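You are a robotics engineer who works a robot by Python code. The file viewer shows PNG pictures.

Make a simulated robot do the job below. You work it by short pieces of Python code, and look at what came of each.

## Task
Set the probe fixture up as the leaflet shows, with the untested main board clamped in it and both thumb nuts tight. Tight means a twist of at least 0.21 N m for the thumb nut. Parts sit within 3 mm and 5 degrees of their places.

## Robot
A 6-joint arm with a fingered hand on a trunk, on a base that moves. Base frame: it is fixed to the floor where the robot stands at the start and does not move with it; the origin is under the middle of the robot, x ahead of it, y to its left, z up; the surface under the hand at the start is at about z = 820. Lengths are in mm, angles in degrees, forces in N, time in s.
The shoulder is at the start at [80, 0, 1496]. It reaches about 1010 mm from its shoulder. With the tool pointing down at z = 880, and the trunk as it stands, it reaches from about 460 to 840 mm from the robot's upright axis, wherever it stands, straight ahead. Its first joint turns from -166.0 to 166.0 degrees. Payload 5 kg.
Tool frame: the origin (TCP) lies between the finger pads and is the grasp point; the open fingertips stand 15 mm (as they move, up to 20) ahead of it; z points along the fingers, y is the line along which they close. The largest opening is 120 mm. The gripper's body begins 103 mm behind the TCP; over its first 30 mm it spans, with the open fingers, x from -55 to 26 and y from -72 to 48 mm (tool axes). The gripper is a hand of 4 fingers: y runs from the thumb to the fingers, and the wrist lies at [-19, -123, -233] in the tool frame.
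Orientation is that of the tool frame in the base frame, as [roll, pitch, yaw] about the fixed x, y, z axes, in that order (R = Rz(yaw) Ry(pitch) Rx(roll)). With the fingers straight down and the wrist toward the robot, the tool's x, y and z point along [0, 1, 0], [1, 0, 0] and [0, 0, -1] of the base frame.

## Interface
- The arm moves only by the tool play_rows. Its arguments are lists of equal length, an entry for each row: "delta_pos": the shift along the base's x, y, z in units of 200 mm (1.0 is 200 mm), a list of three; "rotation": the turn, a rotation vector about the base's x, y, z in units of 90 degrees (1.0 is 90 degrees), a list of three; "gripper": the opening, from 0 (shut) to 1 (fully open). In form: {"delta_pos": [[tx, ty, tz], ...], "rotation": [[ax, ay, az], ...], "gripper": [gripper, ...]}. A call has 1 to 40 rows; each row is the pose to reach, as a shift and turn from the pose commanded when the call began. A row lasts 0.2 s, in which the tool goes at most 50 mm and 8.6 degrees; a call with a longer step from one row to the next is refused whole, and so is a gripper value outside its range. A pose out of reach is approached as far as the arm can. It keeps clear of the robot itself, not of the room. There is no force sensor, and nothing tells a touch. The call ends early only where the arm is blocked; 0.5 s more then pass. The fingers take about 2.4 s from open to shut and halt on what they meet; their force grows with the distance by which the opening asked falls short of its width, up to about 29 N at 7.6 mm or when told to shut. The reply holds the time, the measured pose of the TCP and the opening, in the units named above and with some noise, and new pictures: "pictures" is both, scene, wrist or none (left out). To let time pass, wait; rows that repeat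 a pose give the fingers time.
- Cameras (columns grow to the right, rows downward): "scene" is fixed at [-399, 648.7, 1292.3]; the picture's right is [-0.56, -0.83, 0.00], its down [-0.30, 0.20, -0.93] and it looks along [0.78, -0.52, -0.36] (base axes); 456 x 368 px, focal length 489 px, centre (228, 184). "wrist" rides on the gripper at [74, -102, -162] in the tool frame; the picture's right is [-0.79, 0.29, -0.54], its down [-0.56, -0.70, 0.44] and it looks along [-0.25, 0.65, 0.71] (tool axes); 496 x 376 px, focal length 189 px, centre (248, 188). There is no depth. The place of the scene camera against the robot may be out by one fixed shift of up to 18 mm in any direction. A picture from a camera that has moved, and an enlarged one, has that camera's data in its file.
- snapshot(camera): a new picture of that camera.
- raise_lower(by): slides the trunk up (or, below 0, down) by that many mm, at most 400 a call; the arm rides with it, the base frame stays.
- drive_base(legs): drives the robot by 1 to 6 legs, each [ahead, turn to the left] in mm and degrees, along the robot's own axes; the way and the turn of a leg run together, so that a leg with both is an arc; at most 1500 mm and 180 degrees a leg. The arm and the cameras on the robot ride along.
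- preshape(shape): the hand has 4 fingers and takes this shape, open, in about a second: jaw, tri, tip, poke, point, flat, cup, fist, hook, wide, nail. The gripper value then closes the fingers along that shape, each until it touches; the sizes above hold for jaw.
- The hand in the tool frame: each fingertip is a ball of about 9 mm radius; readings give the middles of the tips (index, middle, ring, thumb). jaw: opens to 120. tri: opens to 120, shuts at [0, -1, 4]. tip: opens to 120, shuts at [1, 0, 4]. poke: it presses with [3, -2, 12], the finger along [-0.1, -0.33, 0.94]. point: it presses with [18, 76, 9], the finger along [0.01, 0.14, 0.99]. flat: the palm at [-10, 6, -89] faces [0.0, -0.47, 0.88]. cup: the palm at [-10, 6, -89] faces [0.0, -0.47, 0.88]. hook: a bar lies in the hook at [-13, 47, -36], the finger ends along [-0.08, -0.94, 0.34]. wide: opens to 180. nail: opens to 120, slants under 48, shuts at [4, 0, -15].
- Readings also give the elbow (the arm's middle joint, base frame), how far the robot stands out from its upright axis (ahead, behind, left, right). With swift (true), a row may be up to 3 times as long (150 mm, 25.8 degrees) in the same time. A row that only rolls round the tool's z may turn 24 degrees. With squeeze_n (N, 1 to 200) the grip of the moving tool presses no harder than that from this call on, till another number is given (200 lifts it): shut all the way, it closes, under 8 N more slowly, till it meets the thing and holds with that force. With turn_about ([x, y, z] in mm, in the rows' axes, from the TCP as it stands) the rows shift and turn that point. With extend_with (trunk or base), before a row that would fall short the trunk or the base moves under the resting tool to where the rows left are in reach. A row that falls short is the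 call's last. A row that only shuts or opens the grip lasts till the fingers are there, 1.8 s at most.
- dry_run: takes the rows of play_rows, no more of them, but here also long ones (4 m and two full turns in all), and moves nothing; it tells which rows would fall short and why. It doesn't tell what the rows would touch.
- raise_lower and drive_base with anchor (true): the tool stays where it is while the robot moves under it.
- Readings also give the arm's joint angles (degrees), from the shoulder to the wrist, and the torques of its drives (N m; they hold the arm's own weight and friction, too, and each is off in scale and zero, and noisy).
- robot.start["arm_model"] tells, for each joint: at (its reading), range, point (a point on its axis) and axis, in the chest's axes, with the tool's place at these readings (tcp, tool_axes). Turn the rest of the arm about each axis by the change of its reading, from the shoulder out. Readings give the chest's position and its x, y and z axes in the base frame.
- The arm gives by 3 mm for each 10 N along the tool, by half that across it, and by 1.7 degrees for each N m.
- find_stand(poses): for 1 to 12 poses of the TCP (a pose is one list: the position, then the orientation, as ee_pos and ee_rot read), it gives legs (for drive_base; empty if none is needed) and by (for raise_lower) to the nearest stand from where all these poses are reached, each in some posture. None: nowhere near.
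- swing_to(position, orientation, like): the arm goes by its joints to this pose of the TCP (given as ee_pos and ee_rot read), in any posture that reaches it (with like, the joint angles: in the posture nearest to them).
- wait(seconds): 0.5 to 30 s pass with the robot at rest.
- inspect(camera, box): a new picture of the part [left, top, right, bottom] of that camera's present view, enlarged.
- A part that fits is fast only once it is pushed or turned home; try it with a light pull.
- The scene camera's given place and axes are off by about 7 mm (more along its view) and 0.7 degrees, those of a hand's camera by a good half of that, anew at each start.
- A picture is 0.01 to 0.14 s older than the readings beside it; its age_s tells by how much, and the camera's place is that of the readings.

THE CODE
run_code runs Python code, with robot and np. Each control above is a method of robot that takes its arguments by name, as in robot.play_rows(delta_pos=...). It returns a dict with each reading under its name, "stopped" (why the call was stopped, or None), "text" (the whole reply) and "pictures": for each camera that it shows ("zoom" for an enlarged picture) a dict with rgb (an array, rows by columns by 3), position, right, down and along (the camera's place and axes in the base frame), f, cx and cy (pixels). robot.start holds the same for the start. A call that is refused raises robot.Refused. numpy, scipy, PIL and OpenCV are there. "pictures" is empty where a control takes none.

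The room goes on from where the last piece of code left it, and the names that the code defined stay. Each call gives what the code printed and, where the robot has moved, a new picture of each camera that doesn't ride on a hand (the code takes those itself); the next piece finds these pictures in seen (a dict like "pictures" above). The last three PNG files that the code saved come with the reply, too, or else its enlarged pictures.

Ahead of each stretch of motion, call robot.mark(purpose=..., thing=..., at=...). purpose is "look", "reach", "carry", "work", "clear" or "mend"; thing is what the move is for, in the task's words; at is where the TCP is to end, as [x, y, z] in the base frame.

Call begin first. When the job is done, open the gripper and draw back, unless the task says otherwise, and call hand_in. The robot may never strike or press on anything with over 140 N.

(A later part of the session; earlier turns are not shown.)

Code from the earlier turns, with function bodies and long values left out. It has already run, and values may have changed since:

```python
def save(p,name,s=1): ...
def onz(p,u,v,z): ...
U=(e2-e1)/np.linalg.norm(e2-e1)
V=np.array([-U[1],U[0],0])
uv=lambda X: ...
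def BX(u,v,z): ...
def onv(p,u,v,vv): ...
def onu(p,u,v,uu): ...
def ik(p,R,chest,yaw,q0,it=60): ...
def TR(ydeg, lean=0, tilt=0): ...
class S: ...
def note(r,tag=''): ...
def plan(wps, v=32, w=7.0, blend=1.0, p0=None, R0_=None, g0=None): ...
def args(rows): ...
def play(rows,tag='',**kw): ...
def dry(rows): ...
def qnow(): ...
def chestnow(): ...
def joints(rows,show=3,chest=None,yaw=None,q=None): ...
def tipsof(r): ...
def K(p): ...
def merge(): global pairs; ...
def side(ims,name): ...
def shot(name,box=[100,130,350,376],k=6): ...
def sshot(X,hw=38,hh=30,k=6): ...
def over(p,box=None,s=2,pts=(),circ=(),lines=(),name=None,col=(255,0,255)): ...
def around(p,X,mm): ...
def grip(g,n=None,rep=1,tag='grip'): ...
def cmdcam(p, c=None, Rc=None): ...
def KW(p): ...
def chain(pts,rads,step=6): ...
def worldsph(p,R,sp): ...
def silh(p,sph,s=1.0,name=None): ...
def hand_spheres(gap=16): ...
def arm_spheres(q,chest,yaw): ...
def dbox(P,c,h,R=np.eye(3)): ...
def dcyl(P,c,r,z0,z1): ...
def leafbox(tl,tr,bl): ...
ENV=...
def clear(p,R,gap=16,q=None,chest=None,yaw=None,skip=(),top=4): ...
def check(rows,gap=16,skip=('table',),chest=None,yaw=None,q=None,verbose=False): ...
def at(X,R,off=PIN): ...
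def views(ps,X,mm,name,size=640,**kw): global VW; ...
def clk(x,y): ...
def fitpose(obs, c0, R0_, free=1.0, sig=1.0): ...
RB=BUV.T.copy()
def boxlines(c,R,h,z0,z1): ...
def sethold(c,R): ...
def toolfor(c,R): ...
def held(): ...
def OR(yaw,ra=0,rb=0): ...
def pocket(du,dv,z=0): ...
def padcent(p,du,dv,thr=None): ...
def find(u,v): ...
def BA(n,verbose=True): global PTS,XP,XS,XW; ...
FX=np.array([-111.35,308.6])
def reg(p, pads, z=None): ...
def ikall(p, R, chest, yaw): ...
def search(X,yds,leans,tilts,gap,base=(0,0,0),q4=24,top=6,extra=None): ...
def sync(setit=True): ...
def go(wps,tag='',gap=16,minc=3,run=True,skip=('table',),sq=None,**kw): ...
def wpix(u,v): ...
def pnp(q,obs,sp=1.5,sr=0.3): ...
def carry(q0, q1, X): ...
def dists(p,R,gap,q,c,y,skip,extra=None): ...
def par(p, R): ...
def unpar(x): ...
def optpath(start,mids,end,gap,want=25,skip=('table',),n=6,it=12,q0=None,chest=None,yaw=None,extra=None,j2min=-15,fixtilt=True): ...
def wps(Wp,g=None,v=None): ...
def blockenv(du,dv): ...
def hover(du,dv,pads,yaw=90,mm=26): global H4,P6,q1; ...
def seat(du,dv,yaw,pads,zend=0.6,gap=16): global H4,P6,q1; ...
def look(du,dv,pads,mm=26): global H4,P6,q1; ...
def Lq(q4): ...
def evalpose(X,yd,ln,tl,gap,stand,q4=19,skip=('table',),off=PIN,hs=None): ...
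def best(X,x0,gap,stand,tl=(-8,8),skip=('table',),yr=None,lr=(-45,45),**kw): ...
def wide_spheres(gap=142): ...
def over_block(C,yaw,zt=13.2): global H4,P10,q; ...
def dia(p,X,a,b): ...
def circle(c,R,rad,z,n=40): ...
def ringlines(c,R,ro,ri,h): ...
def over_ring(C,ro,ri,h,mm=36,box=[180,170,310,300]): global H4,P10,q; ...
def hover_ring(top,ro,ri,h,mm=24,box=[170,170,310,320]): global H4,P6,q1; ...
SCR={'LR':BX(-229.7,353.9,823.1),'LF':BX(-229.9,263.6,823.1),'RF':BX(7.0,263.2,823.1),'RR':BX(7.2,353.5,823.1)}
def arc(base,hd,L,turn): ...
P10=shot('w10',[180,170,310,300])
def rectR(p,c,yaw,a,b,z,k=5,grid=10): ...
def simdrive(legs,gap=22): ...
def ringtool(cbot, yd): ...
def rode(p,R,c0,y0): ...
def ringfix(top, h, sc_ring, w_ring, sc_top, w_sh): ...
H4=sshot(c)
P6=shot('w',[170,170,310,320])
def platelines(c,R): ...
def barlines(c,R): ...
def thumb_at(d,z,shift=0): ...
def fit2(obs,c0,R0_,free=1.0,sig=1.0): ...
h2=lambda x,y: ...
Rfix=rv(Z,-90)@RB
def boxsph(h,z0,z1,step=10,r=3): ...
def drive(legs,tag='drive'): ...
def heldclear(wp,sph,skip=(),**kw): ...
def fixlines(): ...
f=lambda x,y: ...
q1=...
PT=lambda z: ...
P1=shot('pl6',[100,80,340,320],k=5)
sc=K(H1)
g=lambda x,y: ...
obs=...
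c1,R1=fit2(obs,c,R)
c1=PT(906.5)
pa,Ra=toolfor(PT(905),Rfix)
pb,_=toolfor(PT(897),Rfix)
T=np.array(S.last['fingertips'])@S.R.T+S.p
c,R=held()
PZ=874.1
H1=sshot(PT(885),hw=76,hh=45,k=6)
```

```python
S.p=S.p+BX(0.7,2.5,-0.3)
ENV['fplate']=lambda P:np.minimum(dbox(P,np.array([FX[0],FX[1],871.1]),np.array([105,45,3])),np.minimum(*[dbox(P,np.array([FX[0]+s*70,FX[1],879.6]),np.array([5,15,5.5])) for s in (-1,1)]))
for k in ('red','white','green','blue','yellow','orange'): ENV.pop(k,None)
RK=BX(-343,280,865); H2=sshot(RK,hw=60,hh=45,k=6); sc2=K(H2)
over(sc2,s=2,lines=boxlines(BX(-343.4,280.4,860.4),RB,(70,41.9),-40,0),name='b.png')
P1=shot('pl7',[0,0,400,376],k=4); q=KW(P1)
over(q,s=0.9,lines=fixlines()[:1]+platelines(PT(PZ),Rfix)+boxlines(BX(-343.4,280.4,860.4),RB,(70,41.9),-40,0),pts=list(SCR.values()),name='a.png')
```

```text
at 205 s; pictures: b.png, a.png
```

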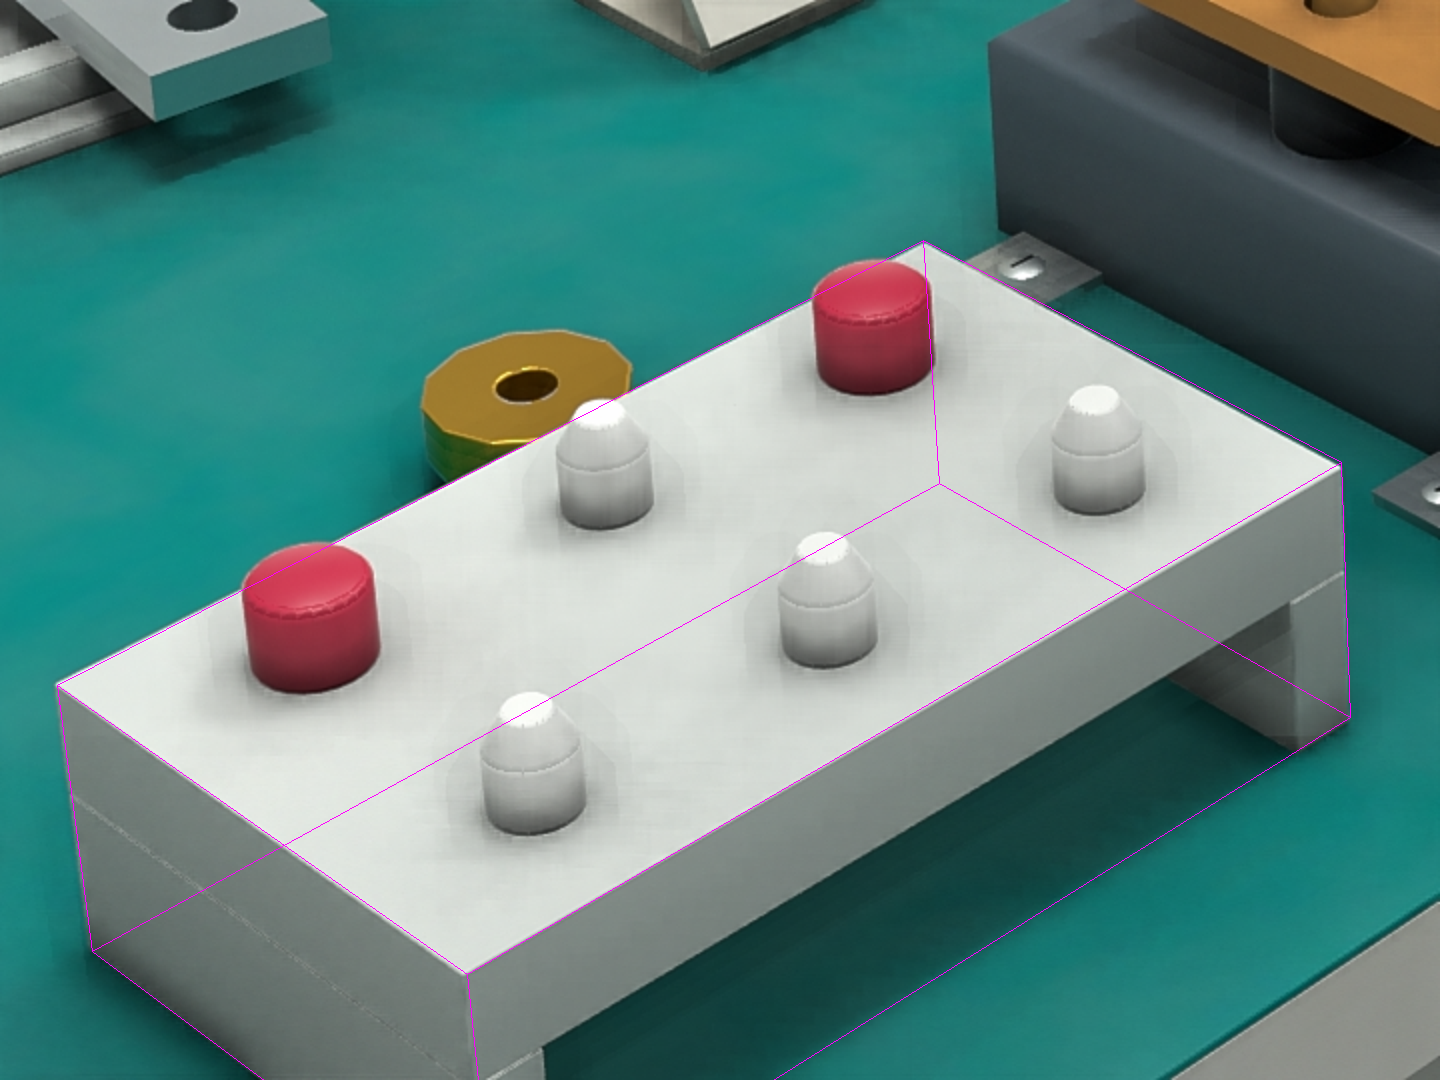

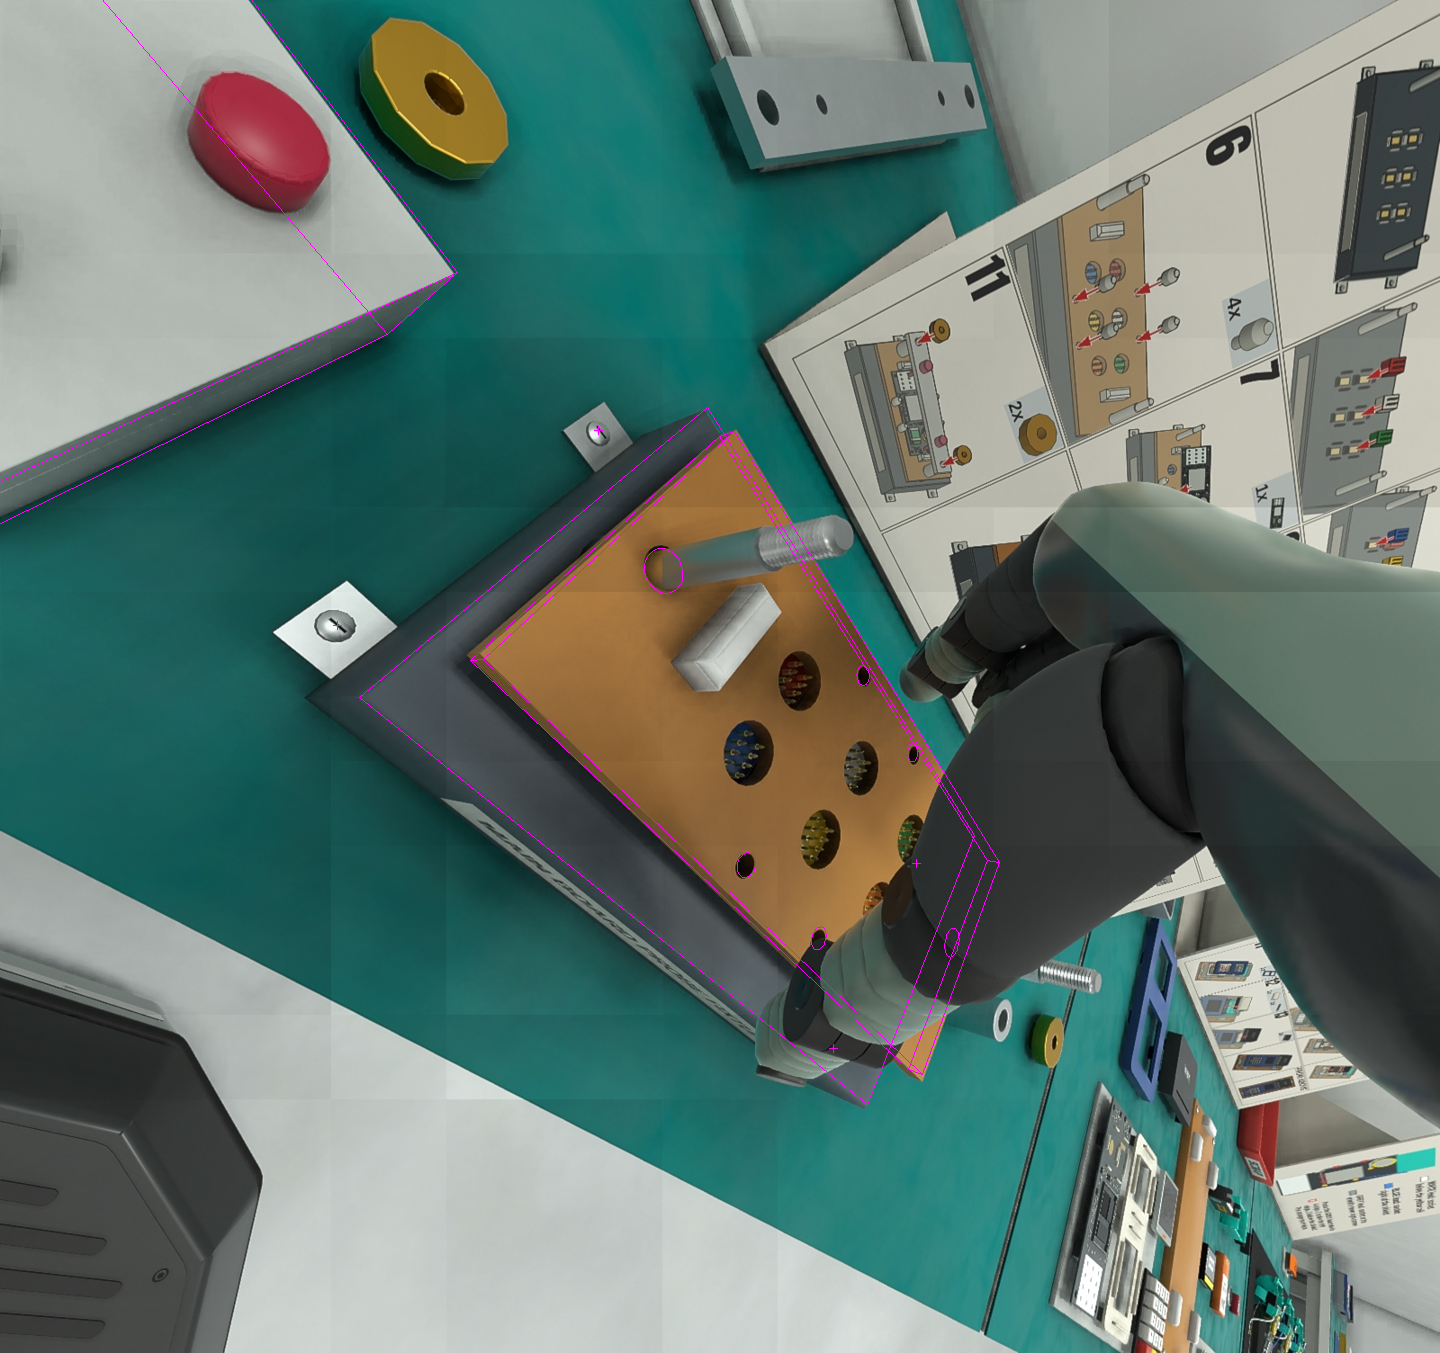

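```python
ZR=860.4
I3=np.eye(3)
def pinlines(c,R,stem=0): 
    L=[circle(c,R,6,0),circle(c,R,6,8),circle(c,R,3,14)]
    return L+([circle(c,R,3,-stem)] if stem else [])
def pushlines(c,R,stem=0):
    L=[circle(c,R,8,0),circle(c,R,8,11)]
    return L+([circle(c,R,3,-stem)] if stem else [])
for nm,px in dict(A=(526,709),B=(822,549),C=(1094,400),D=(599,414)).items():
    print(nm,[uv(onz(sc2,px[0]/2,px[1]/2,z)) for z in (874.4,)])
PINS={k:BX(-343.4+du,280.4+dv,ZR) for k,(du,dv) in dict(A=(-46,-23),B=(0,-23),C=(46,-23),D=(0,23)).items()}
PUSH={k:BX(-343.4+du,303.4,ZR) for k,du in dict(L=-46,R=46).items()}
ln=sum([pinlines(c,I3) for c in PINS.values()],[])+sum([pushlines(c,I3) for c in PUSH.values()],[])
over(sc2,box=[100,110,600,440],s=3,lines=ln,name='b.png')
```

```text
A [array([-389. ,  258.1,  874.4])]
B [array([-344.2,  257.5,  874.4])]
C [array([-299.1,  257.3,  874.4])]
D [array([-343.8,  302.7,  874.4])]
at 205 s; pictures: b.png
```

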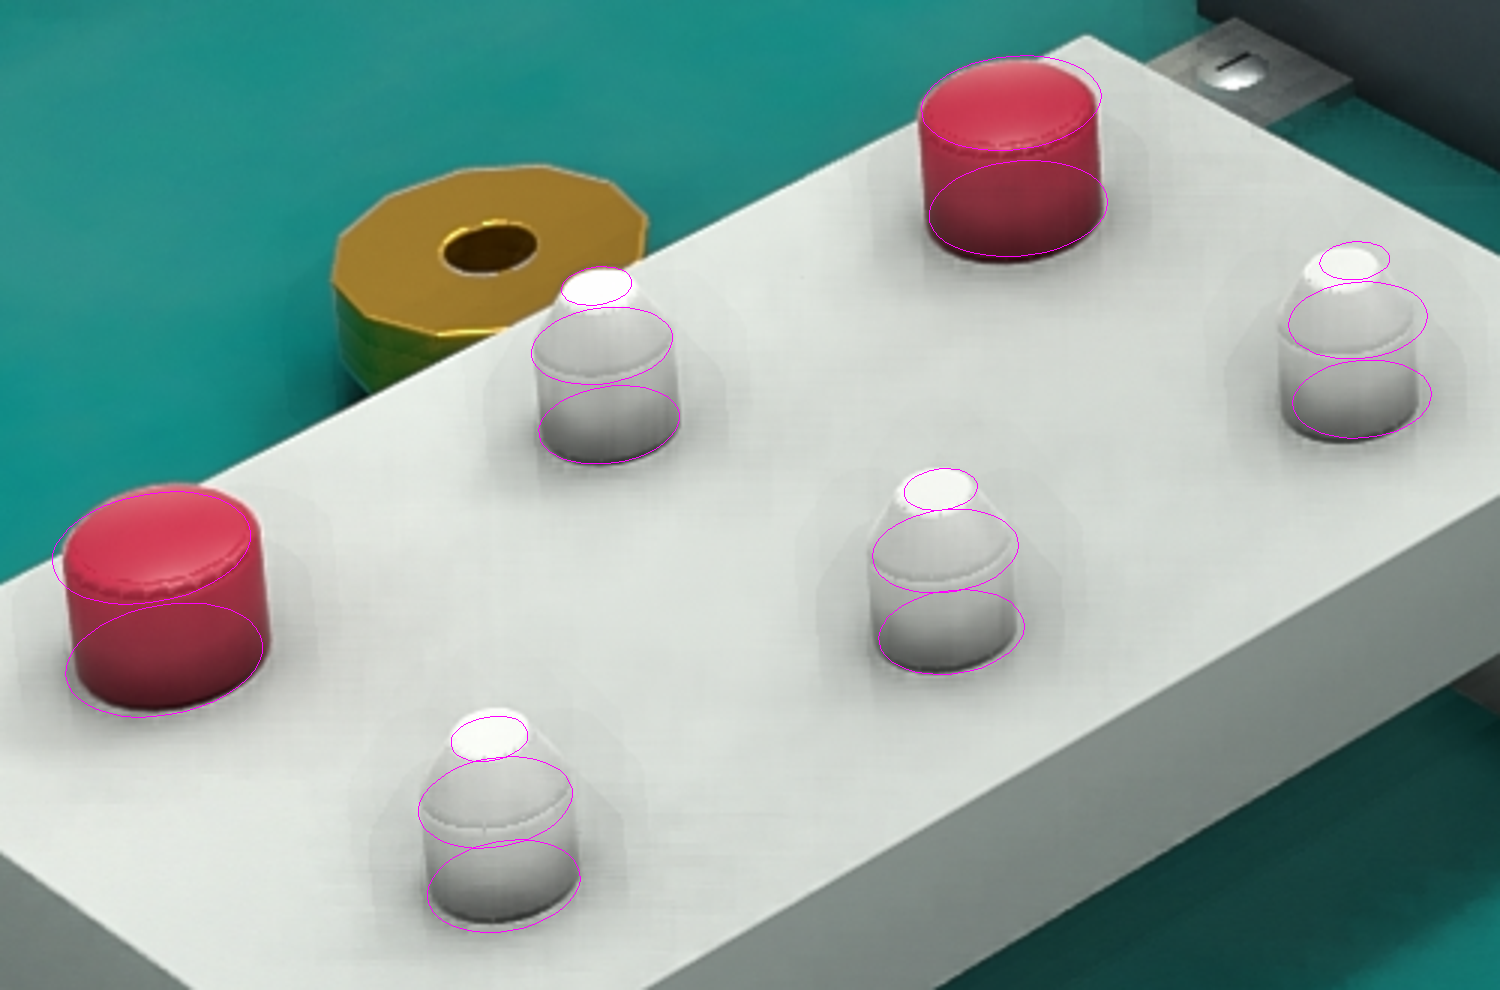

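```python
PINS=dict(A=BX(-388.7,258.1,ZR),B=BX(-343.8,257.8,ZR),C=BX(-298.7,257.6,ZR),D=BX(-343.6,302.9,ZR))
PUSH=dict(L=BX(-388.4,303.2,ZR),R=BX(-298.3,302.8,ZR))
def pinlines(c,R,stem=0): 
    L=[circle(c,R,6,0),circle(c,R,6,8.8),circle(c,R,3,14)]
    return L+([circle(c,R,3,-stem)] if stem else [])
ENV['rack']=lambda P:dbox(P,np.array([-343.4,280.4,840.4]),np.array([70,42,20]))
def cylenv(X,r,h): return lambda P:dcyl(P,uv(X),r,X[2],X[2]+h)
for k,X in PINS.items(): ENV['pin'+k]=cylenv(X,6,14)
for k,X in PUSH.items(): ENV['push'+k]=cylenv(X,8,11)
RP=TR(45,0,0); GO=0.21
def over_pin(C,lines=pinlines,mm=24):
    global P10,H4,q
    P10=shot('w10',[190,180,300,290]); q=KW(P10); T=np.array(S.last['fingertips'])@S.R.T+S.p; H4=sshot(C+[0,0,8])
    views([K(H4),q],C+[0,0,10],mm,'v.png',circ=[(T[0],9),(T[3],10)],lines=lines(C,I3)); print('tips',uv(T[0]),uv(T[3]),'mid-C',uv((T[0]+T[3])/2-C))
pg=at(PINS['C']+[0,0,12.2],RP)
w=[(S.p+[0,0,45],None,0.9,25),(S.p+[0,0,85]-U*25-V*10,TR(10,-20,0),0.7,32),(BX(-235,268,975),TR(35,-6,0),0.4,40),(pg+[0,0,38],RP,GO,35),(pg+[0,0,10],RP,GO,18),(pg,RP,GO,7)]
robot.mark(purpose='reach',thing='white locating pin',at=pg.tolist())
r=go(w,'toPinC',skip=('table','rack','pinC','fplate'))
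if r: over_pin(PINS['C'])
```

```text
toPinC n 17 clear [('pinB', (15.9, 16)), ('base', (16.1, 0)), ('pushR', (17.4, 16)), ('pinD', (19.1, 16))] | q [-23.3  -8.4  96.2 -35.3 -82.2 -20.3] [-20.8  -0.9 118.7  12.1 -58.5  17. ] | every row is in reach
t=208.8 stop=None uvz=[-297.6  259.8  875.2] meas-cmd=[ 0.2  1.4 -1.4] rot=[0.2 0.3 0.4] w=24.6 q=[-22.8  -4.5  98.   13.  -58.7 -21.3] chest=[-202.4  -20.3 1535.2]
tips [-313.8  273.3  871.2] [-281.4  242.5  872.6] mid-C [ 1.1  0.3 11.5]
at 209 s; pictures: scene, v.png
```

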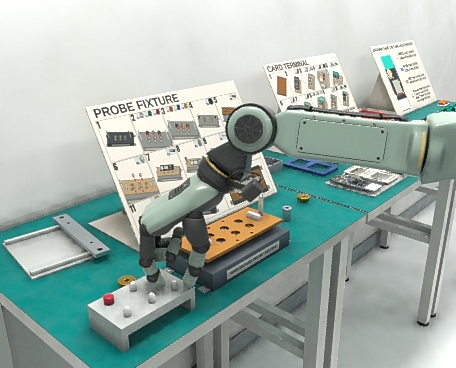

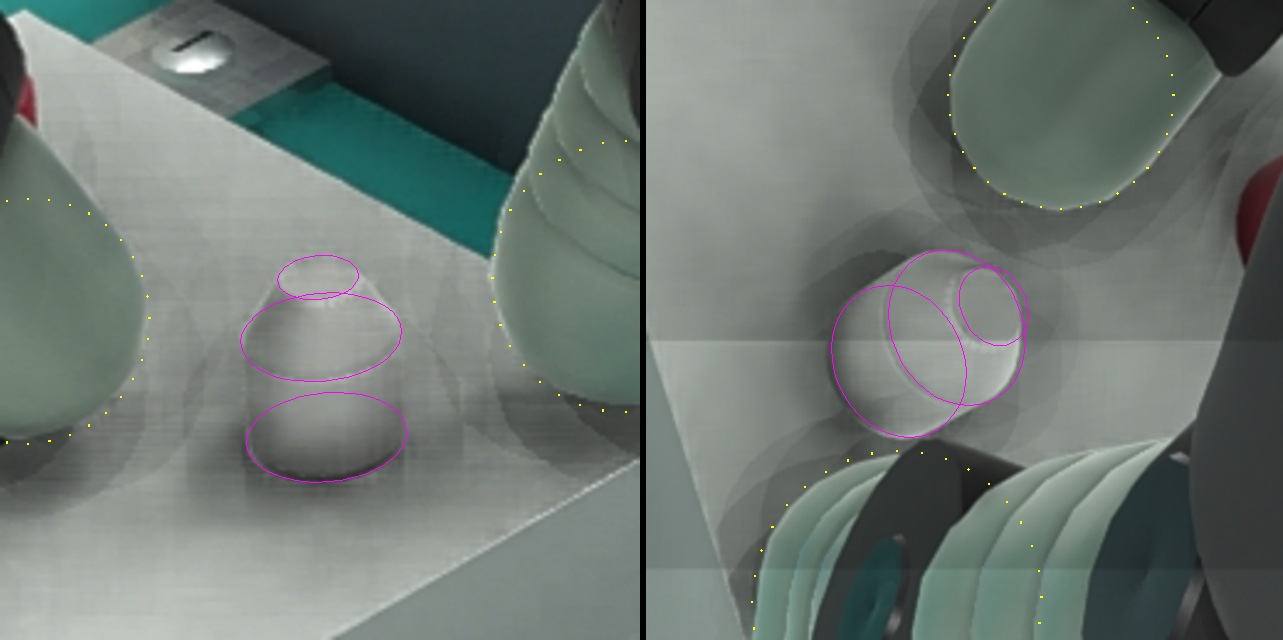

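```python
def take(C,dx=0.0,dy=0.0,dz=0.0,n=4,lift=16,v=6):
    r=play([(S.p+S.R@np.array([dx,dy,0])+[0,0,dz],S.R.copy(),0.0)]+[(S.p+S.R@np.array([dx,dy,0])+[0,0,dz],S.R.copy(),0.0)],'close',squeeze_n=n); print(r['fingertips'])
    sethold(C,RB)
    return r
r=take(PINS['C'],dx=0.6)
robot.mark(purpose='carry',thing='white locating pin',at=(S.p+[0,0,16]).tolist())
r=go([(S.p+[0,0,16],None,0,6)],'lift',skip=('table','rack','pinC'),blend=0.3); print(r['fingertips'])
def look_held(lines=pinlines,stem=6,mm=18,extra=[],dz=5):
    global H4,P6,q1
    c,R=held(); H4=sshot(c); P6=shot('w',[190,180,300,290]); q1=KW(P6)
    views([K(H4),q1],c+[0,0,dz],mm,'v.png',lines=lines(c,R,stem)+extra); return c,R
c,R=look_held()
```

```text
t=210.5 stop=None uvz=[-298.3  258.8  876.7] meas-cmd=[-0.   0.7  0.1] rot=[0.2 0.3 0.4] w=4.7 q=[-23.   -4.5  98.1  12.9 -58.7 -21.1] chest=[-202.4  -20.2 1535.2]
[[1.9, 11.8, 5.2], [-10.7, -4.1, -63.1], [-32.3, -8.3, -71.8], [-0.6, -13.8, 4.1]]
lift n 4 clear [('pinB', (17.0, 0)), ('pushR', (19.8, 0)), ('pinD', (23.3, 0)), ('pinA', (56.3, 0))] | q [-23.4  -4.8  98.9  11.7 -61.1 -20.1] [-23.4  -4.8 101.2  12.  -58.9 -19.6] | every row is in reach
t=211.6 stop=None uvz=[-297.   258.4  892.2] meas-cmd=[ 1.2  0.4 -0.4] rot=[0.2 0.3 0.4] w=4.6 q=[-23.   -4.7 100.8  12.6 -61.2 -20.5] chest=[-202.3  -20.2 1535.2]
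[[1.9, 11.8, 5.2], [-11.1, -4.5, -64.9], [-33.5, -7.3, -73.1], [-0.6, -13.8, 4.1]]
at 212 s; pictures: scene, v.png
```

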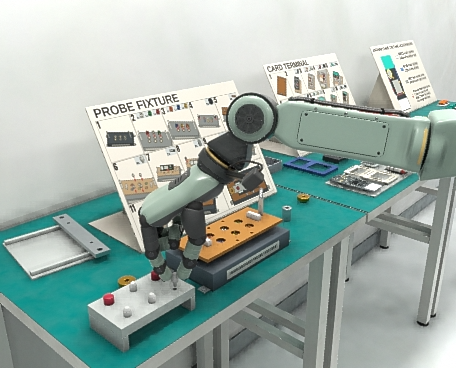

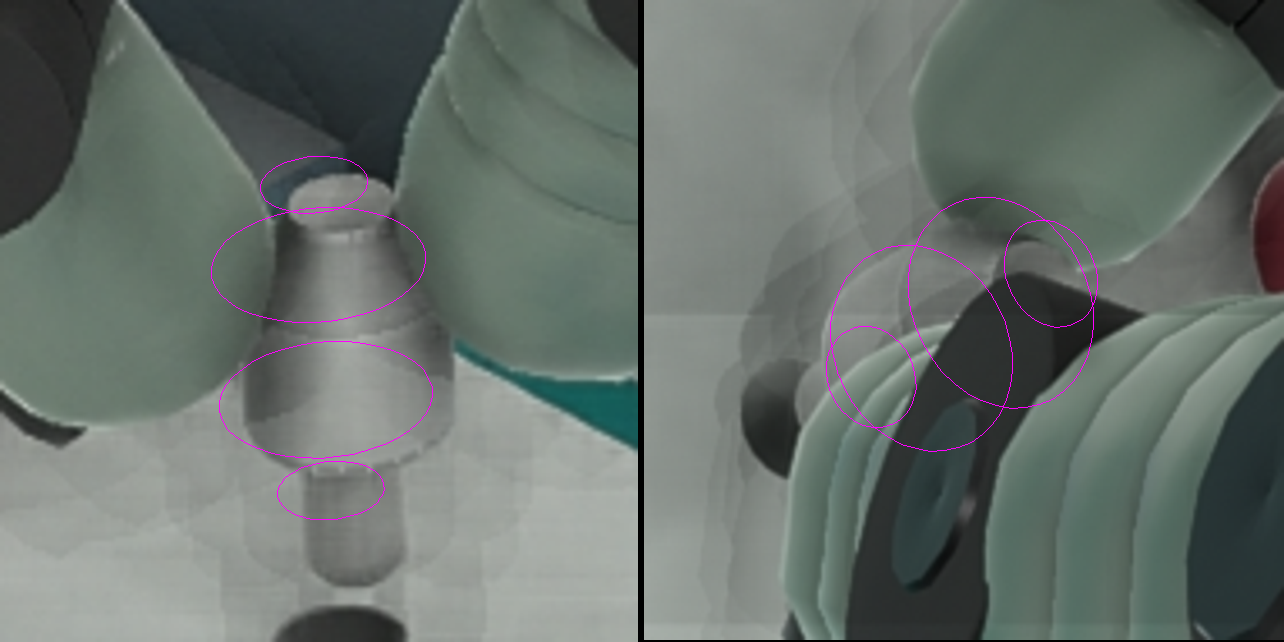

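```python
S.hc=S.hc+np.array([0,-1.4,1.0])
HOLES={k:PT(PZ)+U*du+V*dv for k,(du,dv) in dict(RL=(-20,36.7),RR=(20,36.7),FL=(-20,-36.7),FR=(20,-36.7)).items()}
def carry_pin(H,stem=10,yd=None):
    ph=H+[0,0,stem+3.5]-RP@S.hc
    u0=uv(S.p)[0]
    w=[(S.p+[0,0,30]+U*8,RP,0,25),(BX(-235,0.6*uv(S.p)[1]+0.4*uv(ph)[1],972),RP,0,40),(BX(-172,uv(ph)[1],970),RP,0,40),(ph+[0,0,28],RP,0,30),(ph,RP,0,11)]
    robot.mark(purpose='carry',thing='white locating pin',at=(ph-[0,0,stem+3.5]).tolist())
    heldclear(w,np.array([[0,0,-8,3.],[0,0,3,6.]]),skip=('fplate','rack'))
    return go(w,'carry',skip=('table','rack'),gap=12)
ENV.pop('pinC')
r=carry_pin(HOLES['RL'])
if r: c,R=look_held(stem=10,extra=[circle(HOLES['RL'],I3,3.3,0)],dz=-1)
```

```text
held clear [('postL', (12.0, 5)), ('base', (22.6, 12)), ('pushR', (33.1, 0)), ('pinB', (34.8, 0))]
carry n 13 clear [('fplate', (16.2, 12)), ('pinB', (24.7, 0)), ('postL', (26.2, 5)), ('pushR', (26.5, 0))] | q [-23.3  -5.   95.8  11.7 -78.8 -48.2] [  5.1   2.6 110.8  26.9 -61.4 -19.6] | every row is in reach
t=214.4 stop=None uvz=[-132.9  347.2  903.5] meas-cmd=[-1.1  0.4 -1.3] rot=[0.2 0.3 0.4] w=4.2 q=[  5.4   2.3  95.2  27.4 -72.4 -48.7] chest=[-202.3  -20.2 1535.2]
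at 214 s; pictures: scene, v.png
```

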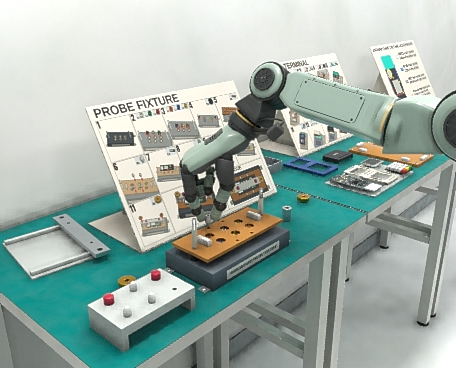

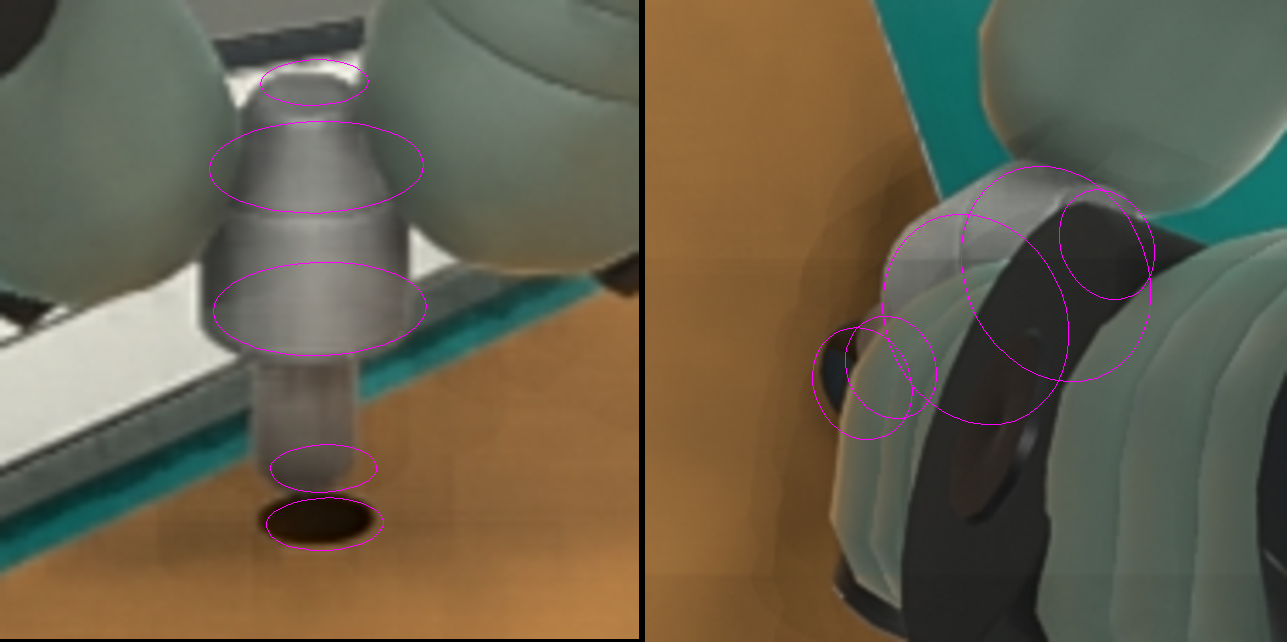

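```python
def seat(dy,dx,down,v=4):
    d=S.R@np.array([dx,dy,0]); p1=S.p+d-[0,0,1.5]; p2=S.p+d-[0,0,down]
    return go([(p1,None,0,2),(p2,None,0,v)],'seat',skip=('table','fplate','fbar'),gap=12,blend=0.25)
r=seat(-0.6,0,12.8)
c,R=look_held(stem=0,extra=[circle(HOLES['RL'],I3,6,0)],dz=5)
```

```text
seat n 5 clear [('base', (23.5, 4)), ('postL', (58.4, 4)), ('blackA', (59.2, 4)), ('postR', (67.4, 4))] | q [  5.2   2.   93.7  26.9 -72.  -49.2] [  5.2   2.   95.7  27.3 -70.2 -48.3] | every row is in reach
t=215.7 stop=None uvz=[-131.9  347.1  890.8] meas-cmd=[-0.5  0.8 -1.2] rot=[0.2 0.3 0.4] w=4.2 q=[  5.4   2.4  93.1  27.8 -70.6 -49.8] chest=[-202.4  -20.2 1535.2]
at 216 s; pictures: scene, v.png
```

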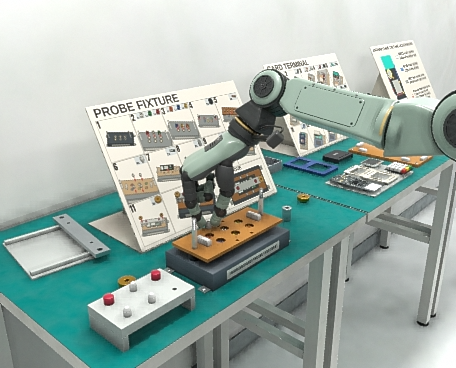

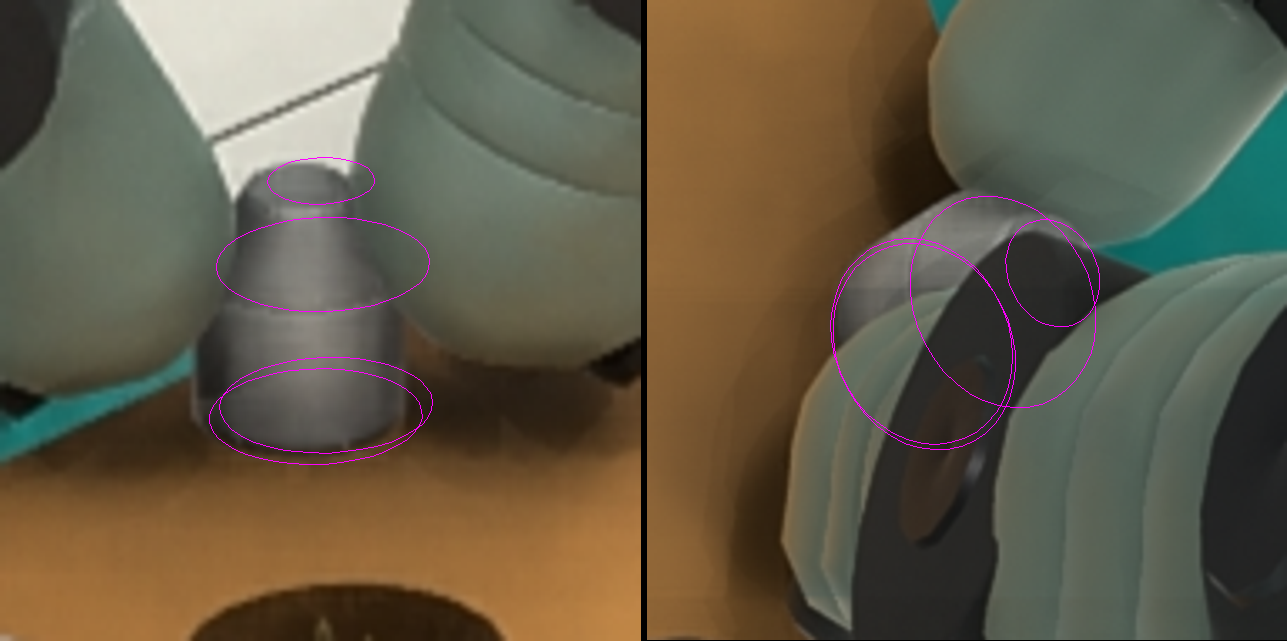

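```python
def release_and_fetch(Cn,key,nm='white locating pin',zt=12.2,g=GO,skip=()):
    robot.mark(purpose='clear',thing=nm,at=S.p.tolist())
    play([(S.p-[0,0,0.6],S.R.copy(),0.0),(S.p-[0,0,0.6],S.R.copy(),g)],'release')
    pg=at(Cn+[0,0,zt],RP)+RP@np.array([0.6,0.5,0]); v0=uv(S.p)[1]
    w=[(S.p+[0,0,30],RP,g,18),(BX(-172,v0,965),RP,g,40),(BX(-240,0.4*v0+0.6*uv(pg)[1],968),RP,g,42),(pg+[0,0,36],RP,g,40),(pg+[0,0,10],RP,g,18),(pg,RP,g,7)]
    robot.mark(purpose='reach',thing=nm,at=pg.tolist())
    return go(w,'fetch',skip=('table','rack','fplate',key)+skip)
r=release_and_fetch(PINS['B'],'pinB')
ENV['hRL']=cylenv(HOLES['RL'],6,14)
if r:
    over_pin(PINS['B']); Hx=sshot(PT(880),hw=57,hh=35); over(K(Hx),s=1.5,lines=pinlines(HOLES['RL'],I3)+platelines(PT(PZ),Rfix)[1:2],name='b.png')
```

```text
t=217.5 stop=None uvz=[-132.1  347.6  889.5] meas-cmd=[-0.7  1.2 -1.9] rot=[0.2 0.3 0.4] w=24.0 q=[  5.4   2.3  92.9  27.8 -70.4 -49.9] chest=[-202.3  -20.2 1535.2]
fetch n 15 clear [('pinA', (15.1, 14)), ('pushL', (18.1, 14)), ('pinD', (18.8, 14)), ('postL', (22.1, 5))] | q [-29.6  -2.5  93.8   7.6 -77.8 -49.2] [  5.2   2.3 110.   27.2 -57.3 -12.7] | every row is in reach
t=220.6 stop=None uvz=[-345.   259.3  877.5] meas-cmd=[-1.2  0.7  0.9] rot=[0.1 0.4 0.4] w=24.0 q=[-29.2  -1.3  94.7   8.7 -57.4 -13.9] chest=[-202.4  -20.  1535.2]
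tips [-360.3  273.3  871.4] [-326.8  242.2  872.2] mid-C [ 0.3 -0.1 11.4]
at 221 s; pictures: scene, v.png, b.png
```

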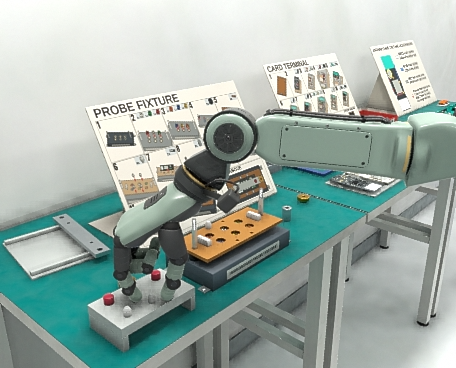

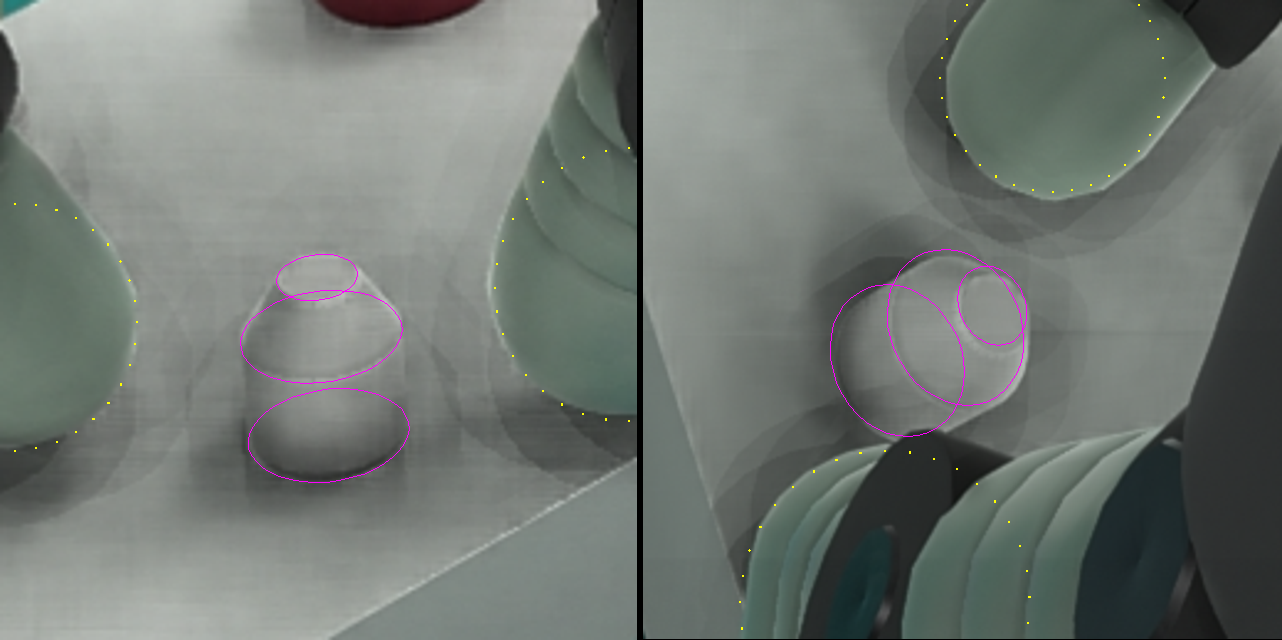

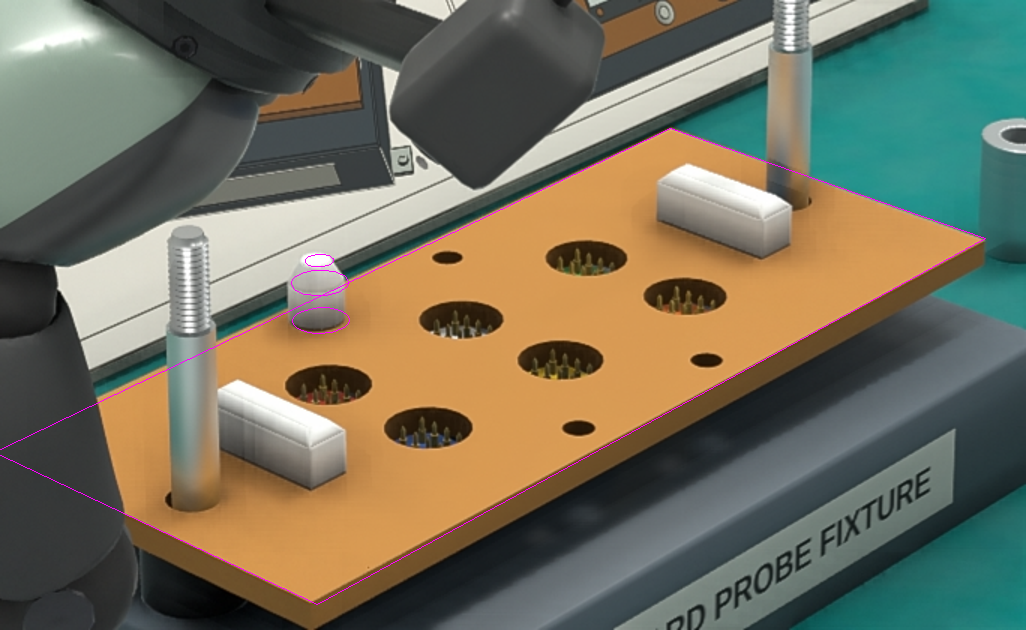

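```python
def carry_pin(H,stem=10,nm='white locating pin',out=14):
    ph=H+[0,0,stem+3.5]-RP@S.hc
    w=[(S.p+[0,0,out],RP,0,7),(S.p+[0,0,out+30]+U*8,RP,0,25),(BX(-240,0.6*uv(S.p)[1]+0.4*uv(ph)[1],975),RP,0,40),(BX(-172,uv(ph)[1],973),RP,0,40),(ph+[0,0,28],RP,0,30),(ph,RP,0,11)]
    robot.mark(purpose='carry',thing=nm,at=(ph-[0,0,stem+3.5]).tolist())
    heldclear(w,np.array([[0,0,-8,3.],[0,0,3,6.]]),skip=('fplate','rack'),blend=0.7)
    return go(w,'carry',skip=('table','rack'),gap=12,blend=0.7)
r=take(PINS['B']); ENV.pop('pinB'); S.hc=S.hc+np.array([0,-0.5,1.2])
r=carry_pin(HOLES['RR'])
if r: print(r['fingertips']); c,R=look_held(stem=10,extra=[circle(HOLES['RR'],I3,3.3,0)],dz=-1)
```

```text
t=222.2 stop=None uvz=[-345.1  259.3  877.5] meas-cmd=[-1.3  0.8  0.9] rot=[0.2 0.3 0.4] w=5.0 q=[-29.2  -1.3  94.7   8.7 -57.3 -13.9] chest=[-202.5  -20.1 1535.2]
[[1.8, 11.4, 4.9], [-11.3, -4.7, -63.5], [-33.3, -7.8, -72.4], [0.0, -14.4, 2.4]]
held clear [('postL', (15.4, 7)), ('base', (22.6, 15)), ('hRL', (28.1, 15)), ('table', (29.2, 0))]
carry n 16 clear [('fplate', (16.4, 15)), ('pinA', (16.6, 0)), ('hRL', (18.6, 15)), ('pinD', (20.2, 0))] | q [-29.5  -2.6  95.1   7.7 -79.6 -53.5] [ 11.    3.  111.2  29.2 -57.4 -12.8] | every row is in reach
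t=225.9 stop=None uvz=[-92.2 347.5 903.9] meas-cmd=[-0.7  1.  -1.1] rot=[0.2 0.3 0.4] w=2.8 q=[ 11.2   2.7  94.9  29.7 -75.2 -53.9] chest=[-202.5  -20.2 1535.2]
[[1.8, 11.4, 4.9], [-11.0, -4.1, -64.8], [-32.6, -7.1, -74.0], [-0.4, -13.2, 3.8]]
at 226 s; pictures: scene, v.png
```

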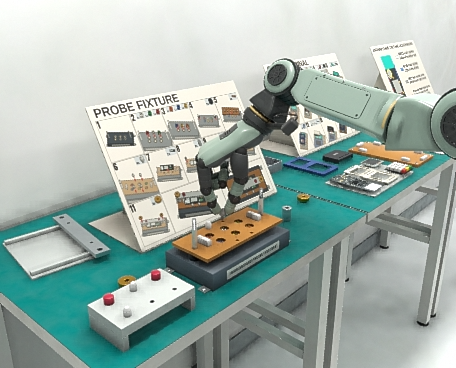

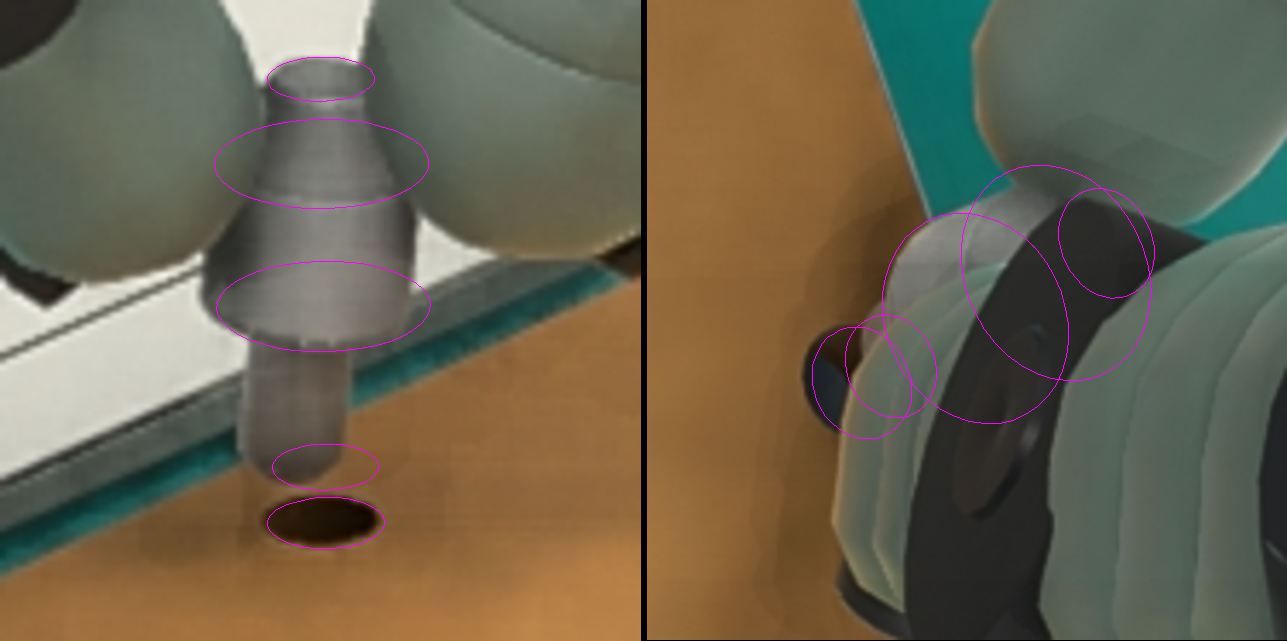

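```python
def seat2(a,b,down,first=1.5,mid=6,v=3.5):
    p0=S.p.copy(); f=lambda d,z:p0+S.R@np.array([d[0],d[1],0])-[0,0,z]
    return go([(f(a,first),None,0,2),(f(a,mid),None,0,v),(f(b,down),None,0,v)],'seat',skip=('table','fplate','fbar'),gap=12,blend=0.25)
r=seat2((0.3,-1.7),(0.3,-0.6),13.4)
c,R=look_held(stem=0,extra=[circle(HOLES['RR'],I3,6,0)],dz=5)
```

```text
seat n 6 clear [('hRL', (12.5, 5)), ('base', (23.1, 5)), ('postR', (29.2, 5)), ('blackB', (48.0, 5))] | q [ 11.    2.2  93.3  29.3 -74.7 -54.7] [ 11.1   2.3  95.4  29.5 -72.9 -53.6] | every row is in reach
t=227.2 stop=None uvz=[-92.3 346.5 892.9] meas-cmd=[-1.   0.6  1.3] rot=[0.2 0.3 0.4] w=3.5 q=[ 11.3   2.7  92.8  30.  -73.3 -55.1] chest=[-202.4  -20.2 1535.3]
at 227 s; pictures: scene, v.png
```

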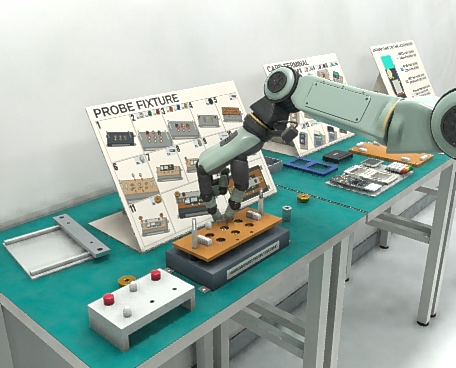

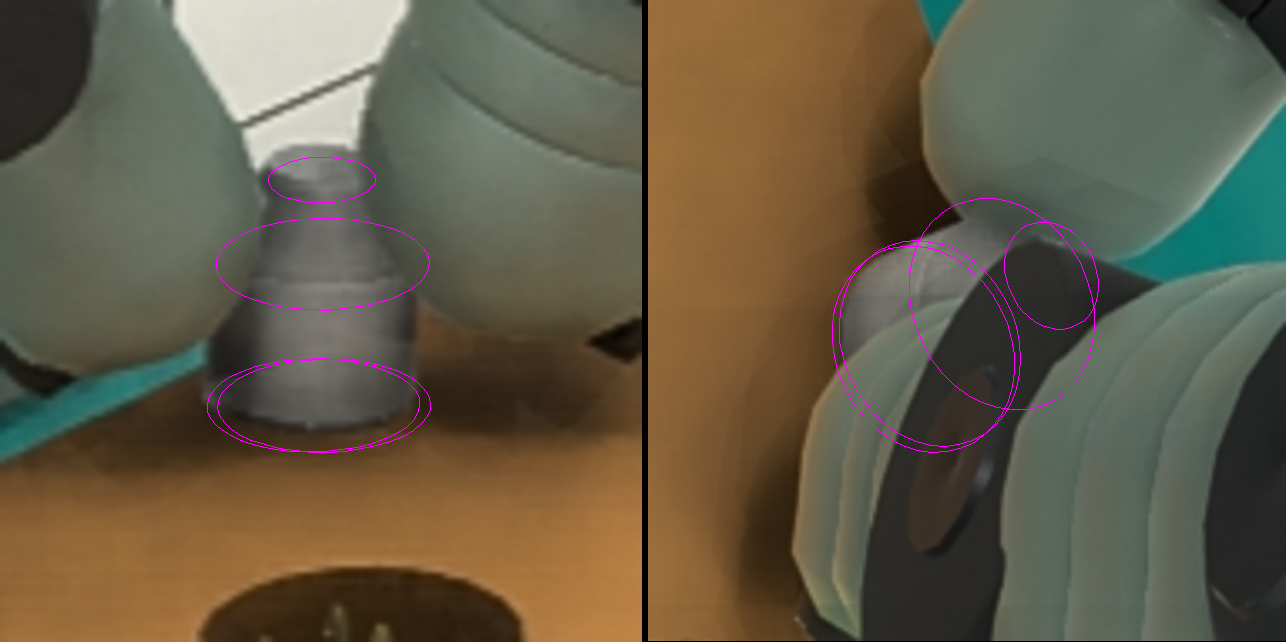

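```python
r=release_and_fetch(PINS['D'],'pinD')
ENV['hRR']=cylenv(HOLES['RR'],6,14)
if r:
    over_pin(PINS['D']); Hx=sshot(PT(880),hw=57,hh=35); over(K(Hx),s=1.5,lines=pinlines(HOLES['RL'],I3)+pinlines(HOLES['RR'],I3),name='b.png')
```

```text
t=229.2 stop=None uvz=[-91.7 346.7 890.7] meas-cmd=[-0.4  0.9 -0.3] rot=[0.2 0.3 0.4] w=25.0 q=[ 11.2   2.7  92.6  30.  -73.1 -55.2] chest=[-202.3  -20.2 1535.2]
fetch n 15 clear [('hRL', (11.8, 0)), ('pushL', (14.1, 14)), ('pushR', (15.8, 14)), ('postL', (19.1, 6))] | q [-26.    1.5  88.7  10.1 -78.1 -54.6] [ 11.    4.  106.5  29.5 -57.1 -16.8] | every row is in reach
t=232.5 stop=None uvz=[-344.9  305.8  876. ] meas-cmd=[-1.3  2.1 -0.6] rot=[0.2 0.3 0.4] w=24.9 q=[-25.6   4.3  88.2  11.3 -57.1 -18.3] chest=[-202.4  -20.3 1535.2]
tips [-359.5  318.4  871.9] [-327.3  287.1  873. ] mid-C [ 0.2 -0.1 12.1]
at 232 s; pictures: scene, v.png, b.png
```

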